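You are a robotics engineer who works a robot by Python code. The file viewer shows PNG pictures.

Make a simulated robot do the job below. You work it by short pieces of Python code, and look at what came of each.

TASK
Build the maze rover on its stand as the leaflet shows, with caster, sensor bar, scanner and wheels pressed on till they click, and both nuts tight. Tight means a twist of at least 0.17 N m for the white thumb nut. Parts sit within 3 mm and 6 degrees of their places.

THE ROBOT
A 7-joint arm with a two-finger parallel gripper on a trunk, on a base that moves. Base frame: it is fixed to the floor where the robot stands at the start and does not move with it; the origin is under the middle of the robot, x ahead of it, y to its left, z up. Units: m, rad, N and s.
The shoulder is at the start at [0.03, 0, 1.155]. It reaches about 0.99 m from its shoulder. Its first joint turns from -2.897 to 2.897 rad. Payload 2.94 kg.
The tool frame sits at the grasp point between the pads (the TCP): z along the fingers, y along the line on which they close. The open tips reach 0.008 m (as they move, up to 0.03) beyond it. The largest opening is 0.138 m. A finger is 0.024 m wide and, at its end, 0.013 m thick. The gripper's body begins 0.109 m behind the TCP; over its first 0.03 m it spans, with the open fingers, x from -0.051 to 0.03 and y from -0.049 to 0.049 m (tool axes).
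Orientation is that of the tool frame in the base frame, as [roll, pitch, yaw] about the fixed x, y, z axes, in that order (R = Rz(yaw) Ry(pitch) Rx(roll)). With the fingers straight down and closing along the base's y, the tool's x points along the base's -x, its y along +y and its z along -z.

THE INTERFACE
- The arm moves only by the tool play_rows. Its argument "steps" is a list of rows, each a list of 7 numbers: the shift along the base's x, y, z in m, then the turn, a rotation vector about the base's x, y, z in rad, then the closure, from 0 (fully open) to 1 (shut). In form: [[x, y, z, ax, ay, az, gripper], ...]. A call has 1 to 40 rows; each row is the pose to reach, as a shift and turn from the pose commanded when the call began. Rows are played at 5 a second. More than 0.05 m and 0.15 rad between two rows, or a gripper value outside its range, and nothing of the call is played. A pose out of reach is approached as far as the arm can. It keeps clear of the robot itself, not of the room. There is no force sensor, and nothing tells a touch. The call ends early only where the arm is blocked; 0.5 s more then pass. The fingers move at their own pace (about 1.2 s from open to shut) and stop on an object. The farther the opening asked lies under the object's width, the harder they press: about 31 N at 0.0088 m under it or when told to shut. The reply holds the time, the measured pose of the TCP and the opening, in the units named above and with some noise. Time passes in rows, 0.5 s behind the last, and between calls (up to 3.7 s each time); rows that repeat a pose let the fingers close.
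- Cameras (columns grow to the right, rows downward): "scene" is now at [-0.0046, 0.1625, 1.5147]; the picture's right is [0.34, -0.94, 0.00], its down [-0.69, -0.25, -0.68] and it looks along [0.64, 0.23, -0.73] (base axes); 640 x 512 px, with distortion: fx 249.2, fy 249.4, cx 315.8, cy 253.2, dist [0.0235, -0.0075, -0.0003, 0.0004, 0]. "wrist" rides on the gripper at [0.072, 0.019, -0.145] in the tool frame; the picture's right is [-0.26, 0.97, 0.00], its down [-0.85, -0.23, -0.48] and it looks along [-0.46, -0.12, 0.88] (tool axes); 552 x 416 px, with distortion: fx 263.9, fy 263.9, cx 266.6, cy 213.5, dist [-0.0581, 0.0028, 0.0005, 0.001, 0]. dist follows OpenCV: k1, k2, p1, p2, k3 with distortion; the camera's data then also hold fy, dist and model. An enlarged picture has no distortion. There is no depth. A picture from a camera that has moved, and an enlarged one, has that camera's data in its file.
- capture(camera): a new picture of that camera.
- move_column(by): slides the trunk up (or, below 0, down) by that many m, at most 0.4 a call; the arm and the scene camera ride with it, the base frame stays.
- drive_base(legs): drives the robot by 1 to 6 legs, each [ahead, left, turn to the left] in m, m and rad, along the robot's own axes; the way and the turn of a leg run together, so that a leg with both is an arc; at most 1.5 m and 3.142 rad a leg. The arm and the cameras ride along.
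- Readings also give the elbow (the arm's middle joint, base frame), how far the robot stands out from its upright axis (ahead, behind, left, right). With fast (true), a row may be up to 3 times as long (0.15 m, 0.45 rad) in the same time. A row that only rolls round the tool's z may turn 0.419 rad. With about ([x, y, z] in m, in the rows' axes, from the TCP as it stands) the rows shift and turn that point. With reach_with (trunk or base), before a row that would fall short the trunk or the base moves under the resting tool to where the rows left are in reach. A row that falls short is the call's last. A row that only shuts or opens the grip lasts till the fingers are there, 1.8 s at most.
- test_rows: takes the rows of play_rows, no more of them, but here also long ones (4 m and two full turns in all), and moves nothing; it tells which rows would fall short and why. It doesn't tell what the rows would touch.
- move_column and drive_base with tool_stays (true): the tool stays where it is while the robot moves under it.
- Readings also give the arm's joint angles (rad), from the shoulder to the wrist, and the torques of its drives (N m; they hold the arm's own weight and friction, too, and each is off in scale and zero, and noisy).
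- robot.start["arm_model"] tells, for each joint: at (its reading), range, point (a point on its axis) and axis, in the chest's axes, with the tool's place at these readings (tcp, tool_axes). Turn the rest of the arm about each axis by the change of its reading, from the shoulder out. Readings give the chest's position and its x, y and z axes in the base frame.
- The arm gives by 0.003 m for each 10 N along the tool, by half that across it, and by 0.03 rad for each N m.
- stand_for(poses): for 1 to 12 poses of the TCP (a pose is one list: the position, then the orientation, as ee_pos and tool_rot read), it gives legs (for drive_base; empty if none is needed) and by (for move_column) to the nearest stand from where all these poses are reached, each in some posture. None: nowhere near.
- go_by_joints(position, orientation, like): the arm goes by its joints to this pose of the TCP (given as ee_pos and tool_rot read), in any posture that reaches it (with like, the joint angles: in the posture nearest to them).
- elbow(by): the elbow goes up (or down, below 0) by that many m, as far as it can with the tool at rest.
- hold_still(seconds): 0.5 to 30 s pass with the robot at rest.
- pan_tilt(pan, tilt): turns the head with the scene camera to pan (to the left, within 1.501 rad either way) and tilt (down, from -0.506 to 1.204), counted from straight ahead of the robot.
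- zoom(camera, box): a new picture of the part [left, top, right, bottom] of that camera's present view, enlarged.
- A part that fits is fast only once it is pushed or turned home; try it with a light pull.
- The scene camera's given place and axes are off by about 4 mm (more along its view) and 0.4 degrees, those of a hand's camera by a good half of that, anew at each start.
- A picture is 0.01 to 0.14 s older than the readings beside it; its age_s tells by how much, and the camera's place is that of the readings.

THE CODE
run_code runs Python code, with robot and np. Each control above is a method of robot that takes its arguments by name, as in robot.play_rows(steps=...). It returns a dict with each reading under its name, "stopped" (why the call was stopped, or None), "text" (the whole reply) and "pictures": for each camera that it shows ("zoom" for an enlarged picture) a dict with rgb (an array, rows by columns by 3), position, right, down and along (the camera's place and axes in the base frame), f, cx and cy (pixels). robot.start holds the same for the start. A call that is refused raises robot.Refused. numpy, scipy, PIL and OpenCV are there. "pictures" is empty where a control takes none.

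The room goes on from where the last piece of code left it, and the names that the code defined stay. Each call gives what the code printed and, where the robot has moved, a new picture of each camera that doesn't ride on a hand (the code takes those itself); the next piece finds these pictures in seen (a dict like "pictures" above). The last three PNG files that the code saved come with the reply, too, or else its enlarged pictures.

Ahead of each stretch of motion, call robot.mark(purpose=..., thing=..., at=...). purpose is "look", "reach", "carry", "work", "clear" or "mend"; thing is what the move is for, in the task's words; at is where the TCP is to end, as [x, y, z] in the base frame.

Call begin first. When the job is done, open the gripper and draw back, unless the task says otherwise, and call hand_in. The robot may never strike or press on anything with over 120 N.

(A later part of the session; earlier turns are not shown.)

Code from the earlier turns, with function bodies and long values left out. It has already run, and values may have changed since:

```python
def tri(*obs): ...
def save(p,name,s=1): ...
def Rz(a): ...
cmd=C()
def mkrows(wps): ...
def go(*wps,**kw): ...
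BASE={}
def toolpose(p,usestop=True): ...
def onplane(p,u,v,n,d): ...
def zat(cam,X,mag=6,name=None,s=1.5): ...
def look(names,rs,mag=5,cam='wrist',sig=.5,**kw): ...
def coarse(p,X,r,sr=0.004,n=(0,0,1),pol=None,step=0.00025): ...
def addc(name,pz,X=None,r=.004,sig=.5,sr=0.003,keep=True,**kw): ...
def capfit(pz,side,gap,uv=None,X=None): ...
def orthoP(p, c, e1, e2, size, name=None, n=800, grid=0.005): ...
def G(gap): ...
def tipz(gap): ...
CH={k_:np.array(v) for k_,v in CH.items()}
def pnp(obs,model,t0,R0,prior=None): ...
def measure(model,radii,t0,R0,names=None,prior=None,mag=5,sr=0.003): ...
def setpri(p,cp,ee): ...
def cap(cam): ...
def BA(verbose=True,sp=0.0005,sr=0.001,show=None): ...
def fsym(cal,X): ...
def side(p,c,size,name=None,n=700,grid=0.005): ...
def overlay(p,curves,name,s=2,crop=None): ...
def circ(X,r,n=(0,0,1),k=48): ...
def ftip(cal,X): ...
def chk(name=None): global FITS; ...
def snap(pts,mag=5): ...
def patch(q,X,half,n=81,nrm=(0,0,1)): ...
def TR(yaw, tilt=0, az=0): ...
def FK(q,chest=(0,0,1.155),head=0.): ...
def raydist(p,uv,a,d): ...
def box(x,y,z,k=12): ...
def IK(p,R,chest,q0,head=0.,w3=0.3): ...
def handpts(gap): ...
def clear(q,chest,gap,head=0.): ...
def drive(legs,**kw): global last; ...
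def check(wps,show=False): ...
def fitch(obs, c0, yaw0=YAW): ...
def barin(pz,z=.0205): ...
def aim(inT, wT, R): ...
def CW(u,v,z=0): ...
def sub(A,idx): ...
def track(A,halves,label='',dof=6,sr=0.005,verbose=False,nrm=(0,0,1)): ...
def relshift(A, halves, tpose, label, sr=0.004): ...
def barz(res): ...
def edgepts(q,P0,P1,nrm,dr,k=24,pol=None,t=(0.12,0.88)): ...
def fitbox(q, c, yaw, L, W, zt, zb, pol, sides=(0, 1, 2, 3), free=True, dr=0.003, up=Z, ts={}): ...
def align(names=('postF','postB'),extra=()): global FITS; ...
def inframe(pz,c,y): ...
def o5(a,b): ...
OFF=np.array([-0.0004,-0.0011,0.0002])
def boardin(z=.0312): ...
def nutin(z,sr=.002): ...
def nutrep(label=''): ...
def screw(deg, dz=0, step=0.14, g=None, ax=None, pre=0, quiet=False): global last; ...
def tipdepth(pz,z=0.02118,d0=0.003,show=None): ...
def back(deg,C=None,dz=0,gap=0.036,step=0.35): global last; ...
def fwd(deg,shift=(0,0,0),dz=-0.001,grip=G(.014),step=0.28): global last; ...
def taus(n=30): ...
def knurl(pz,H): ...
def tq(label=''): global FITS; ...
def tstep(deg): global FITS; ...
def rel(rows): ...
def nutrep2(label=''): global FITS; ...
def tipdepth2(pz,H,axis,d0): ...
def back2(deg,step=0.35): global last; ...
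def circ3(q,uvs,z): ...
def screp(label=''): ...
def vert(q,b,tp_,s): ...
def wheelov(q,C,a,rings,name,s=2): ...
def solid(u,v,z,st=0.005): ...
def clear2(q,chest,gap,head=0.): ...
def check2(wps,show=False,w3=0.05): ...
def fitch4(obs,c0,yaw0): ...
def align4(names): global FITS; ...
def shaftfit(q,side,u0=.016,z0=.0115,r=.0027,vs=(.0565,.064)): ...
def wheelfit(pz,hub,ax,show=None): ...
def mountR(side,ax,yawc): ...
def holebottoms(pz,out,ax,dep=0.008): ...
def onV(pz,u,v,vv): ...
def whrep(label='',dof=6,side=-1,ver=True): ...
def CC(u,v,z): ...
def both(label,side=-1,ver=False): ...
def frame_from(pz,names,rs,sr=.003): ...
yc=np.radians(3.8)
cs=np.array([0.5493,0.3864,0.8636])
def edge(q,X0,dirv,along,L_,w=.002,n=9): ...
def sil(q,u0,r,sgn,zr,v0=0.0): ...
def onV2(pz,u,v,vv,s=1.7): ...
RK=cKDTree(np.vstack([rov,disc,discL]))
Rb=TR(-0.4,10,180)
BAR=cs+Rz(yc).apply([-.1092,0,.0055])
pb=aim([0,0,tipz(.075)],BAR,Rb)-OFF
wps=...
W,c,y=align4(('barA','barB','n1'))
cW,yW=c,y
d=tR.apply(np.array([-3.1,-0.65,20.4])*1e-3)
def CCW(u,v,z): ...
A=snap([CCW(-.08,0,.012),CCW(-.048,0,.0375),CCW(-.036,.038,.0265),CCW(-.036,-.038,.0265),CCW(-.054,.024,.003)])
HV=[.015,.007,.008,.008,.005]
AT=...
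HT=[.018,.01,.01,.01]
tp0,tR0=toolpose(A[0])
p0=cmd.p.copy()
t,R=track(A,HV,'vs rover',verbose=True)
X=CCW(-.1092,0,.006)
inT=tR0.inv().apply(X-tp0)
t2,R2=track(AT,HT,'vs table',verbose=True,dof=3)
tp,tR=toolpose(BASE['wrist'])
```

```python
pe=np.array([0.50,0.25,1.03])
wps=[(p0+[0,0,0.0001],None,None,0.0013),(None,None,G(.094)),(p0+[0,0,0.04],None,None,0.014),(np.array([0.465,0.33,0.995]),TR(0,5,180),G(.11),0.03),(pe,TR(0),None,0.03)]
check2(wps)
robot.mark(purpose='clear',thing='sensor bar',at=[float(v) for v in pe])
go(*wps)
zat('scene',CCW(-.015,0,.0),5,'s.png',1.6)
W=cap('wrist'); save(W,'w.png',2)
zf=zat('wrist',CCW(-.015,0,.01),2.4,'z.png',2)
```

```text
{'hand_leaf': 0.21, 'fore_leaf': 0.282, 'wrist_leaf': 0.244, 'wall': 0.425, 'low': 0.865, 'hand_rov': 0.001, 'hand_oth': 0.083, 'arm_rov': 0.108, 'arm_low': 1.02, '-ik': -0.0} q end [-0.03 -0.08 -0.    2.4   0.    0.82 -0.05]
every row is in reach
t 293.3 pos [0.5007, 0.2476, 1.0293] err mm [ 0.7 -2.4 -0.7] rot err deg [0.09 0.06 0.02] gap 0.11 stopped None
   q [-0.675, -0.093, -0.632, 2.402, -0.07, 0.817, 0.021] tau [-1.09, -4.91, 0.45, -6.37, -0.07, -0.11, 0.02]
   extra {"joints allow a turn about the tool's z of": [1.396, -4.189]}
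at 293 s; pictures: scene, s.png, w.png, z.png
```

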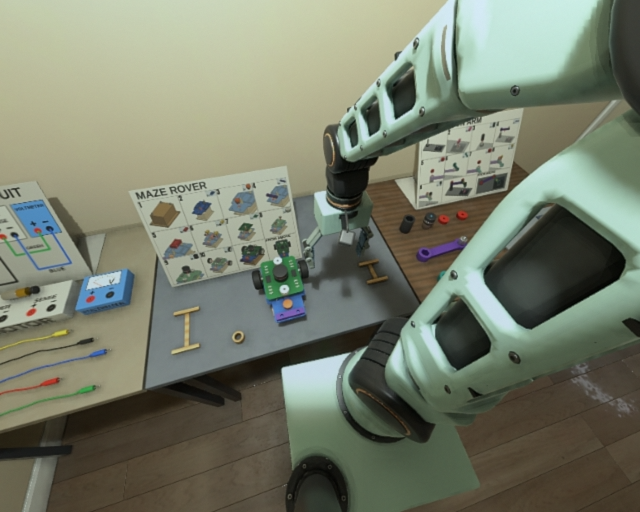

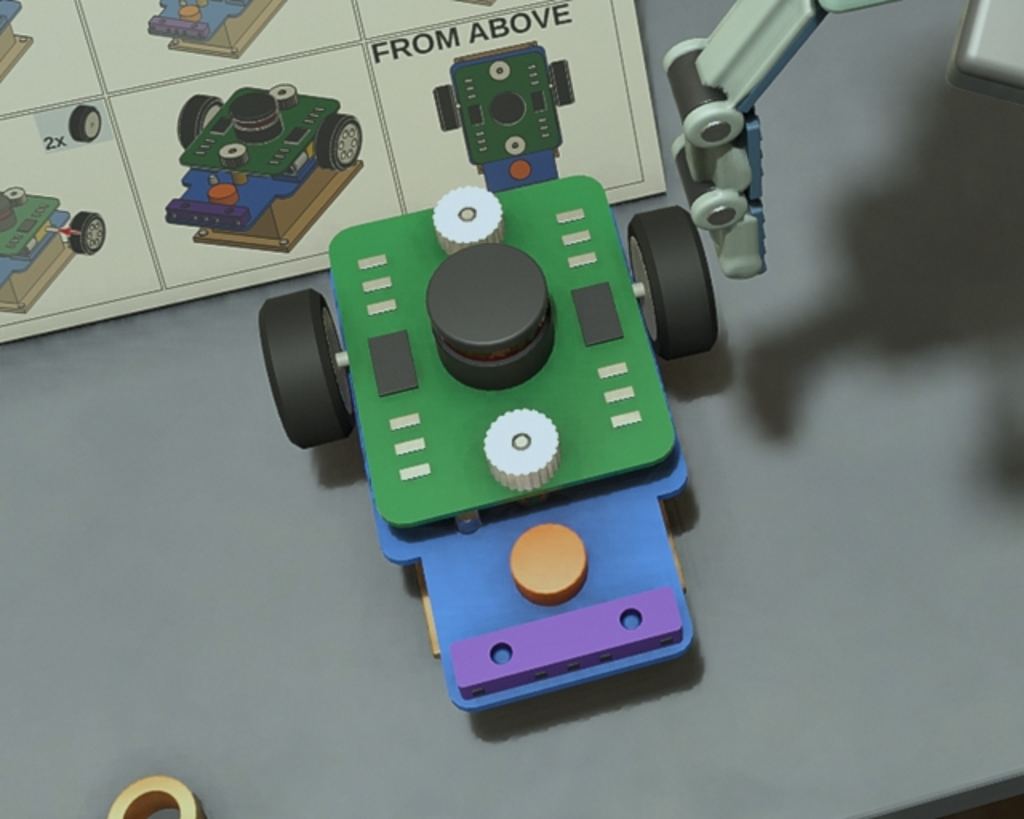

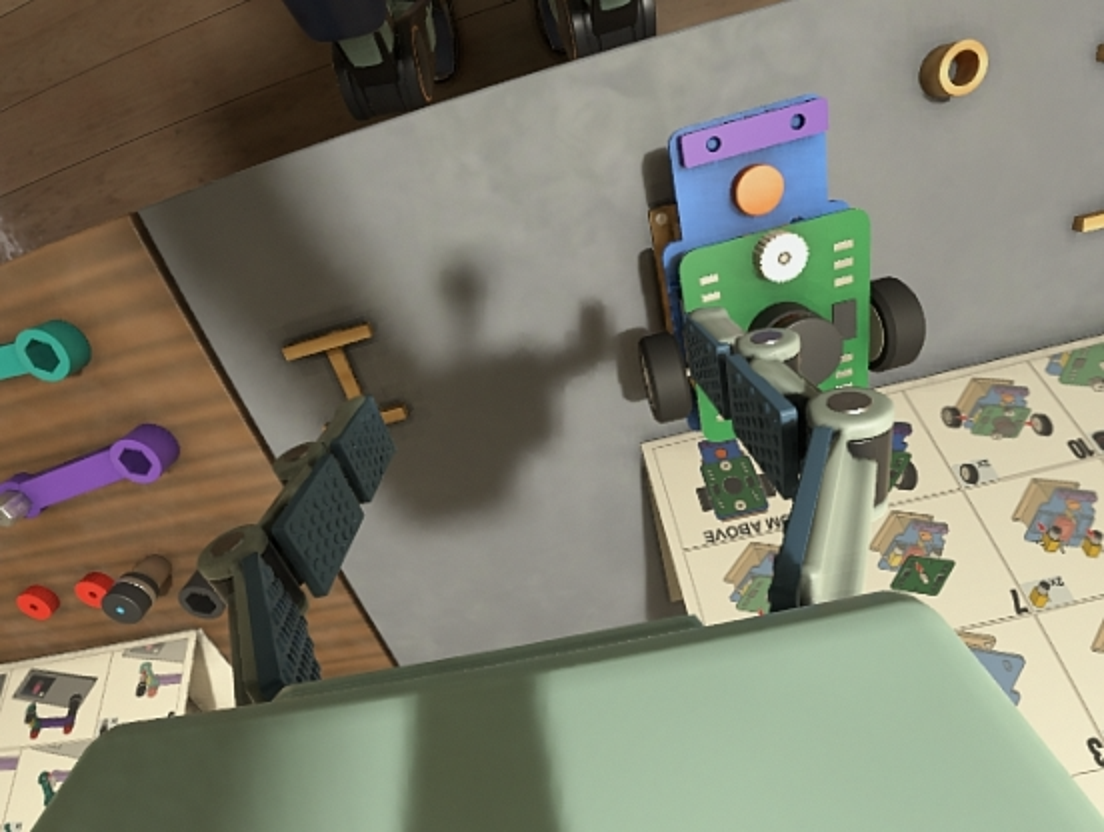

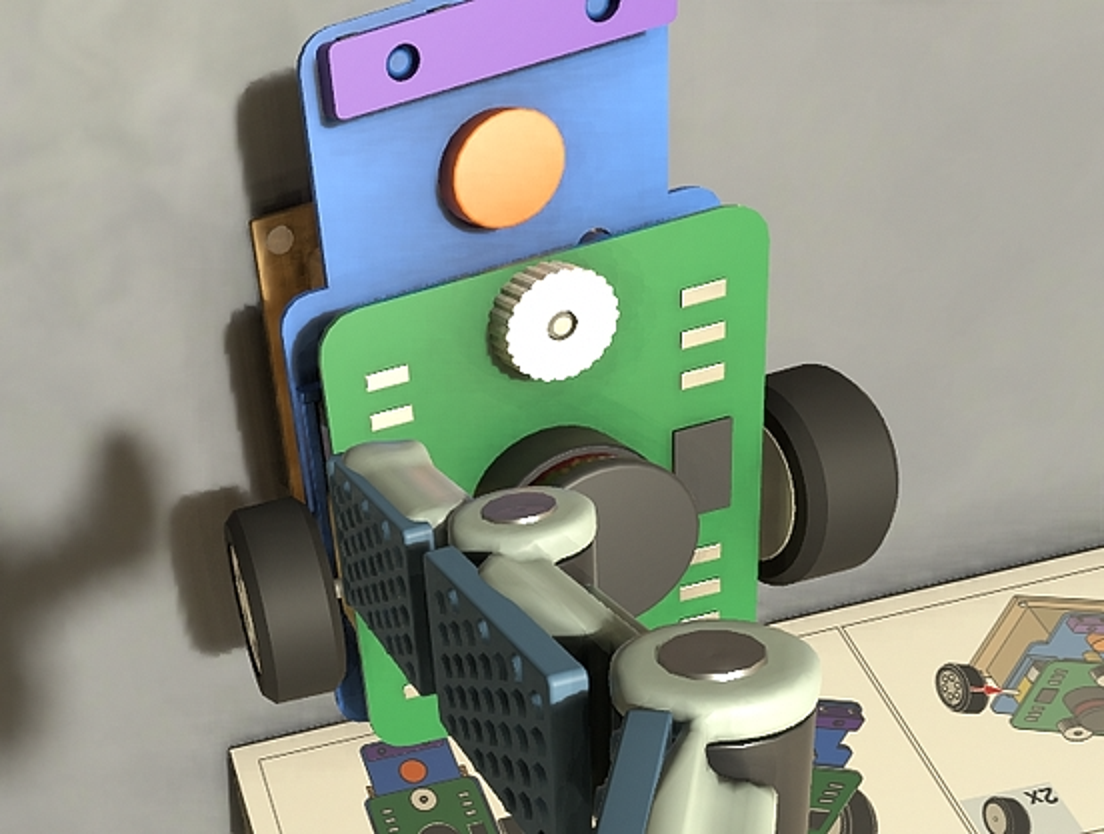

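```python
FITS=[]
for n_,r_ in (('n1',.00338),('barA',.00377),('barB',.00377),('cap',.01285)):
    X=CCW(*CH[n_]); a=addc(n_,zat('scene',X,6),X,r=r_,sr=.003,dr=.0008,keep=False); b=addc(n_,zat('wrist',X,6),X,r=r_,sr=.003,dr=.0006,keep=False)
    P=tri((a['p'],*a['uv']),(b['p'],*b['uv']))[0]; print(n_,'off its place by mm',np.round((P-(np.array([0.5493,0.3866,0.8637])+Rz(np.radians(3.9)).apply(CH[n_])))*1e3,2))
zz_=zat('scene',CCW(0,0,.01),6); c,y=frame_from(zz_,('n1','n2'),(.00338,.00338)); print(c,np.degrees(y))
orthoP(inframe(zz_,c,y),[.005,.0,.0113],[0,-1,0],[-1,0,0],.18,'o.png',n=1000,grid=.01)
print('hand to rover',RK.query(cmd.p+cmd.R.apply(handpts(.11)))[0].min())
```

```text
n1 off its place by mm [-0.31 -0.26 -0.33]
barA off its place by mm [ 0.21 -0.59 -0.5 ]
barB off its place by mm [-0.19 -0.74 -0.38]
cap off its place by mm [-0.25 -0.54 -0.7 ]
res [ 0.  0. -0. -0. -0.]
[0.5491 0.3868 0.8633] 4.371507469436764
hand to rover 0.10229087150822017
at 293 s; pictures: o.png
```

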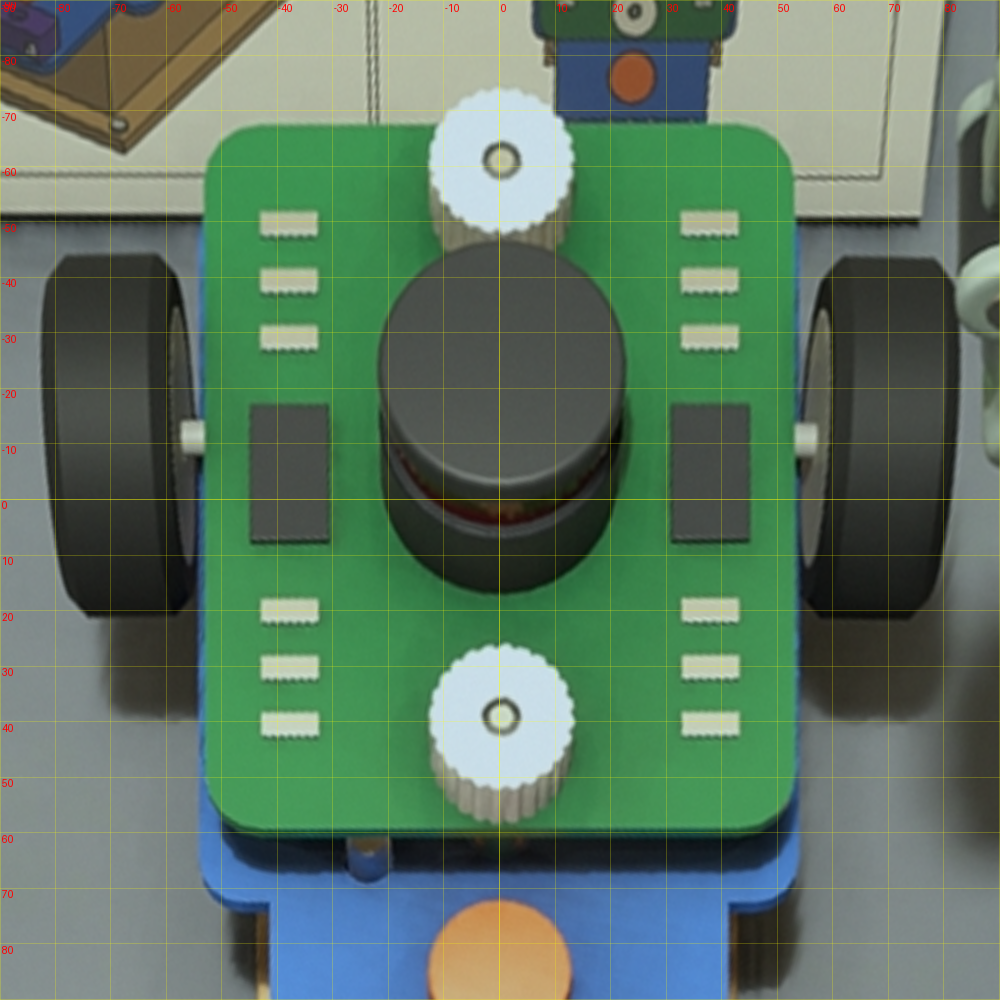

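Request:
hand_in()

```text
Handed in.
```

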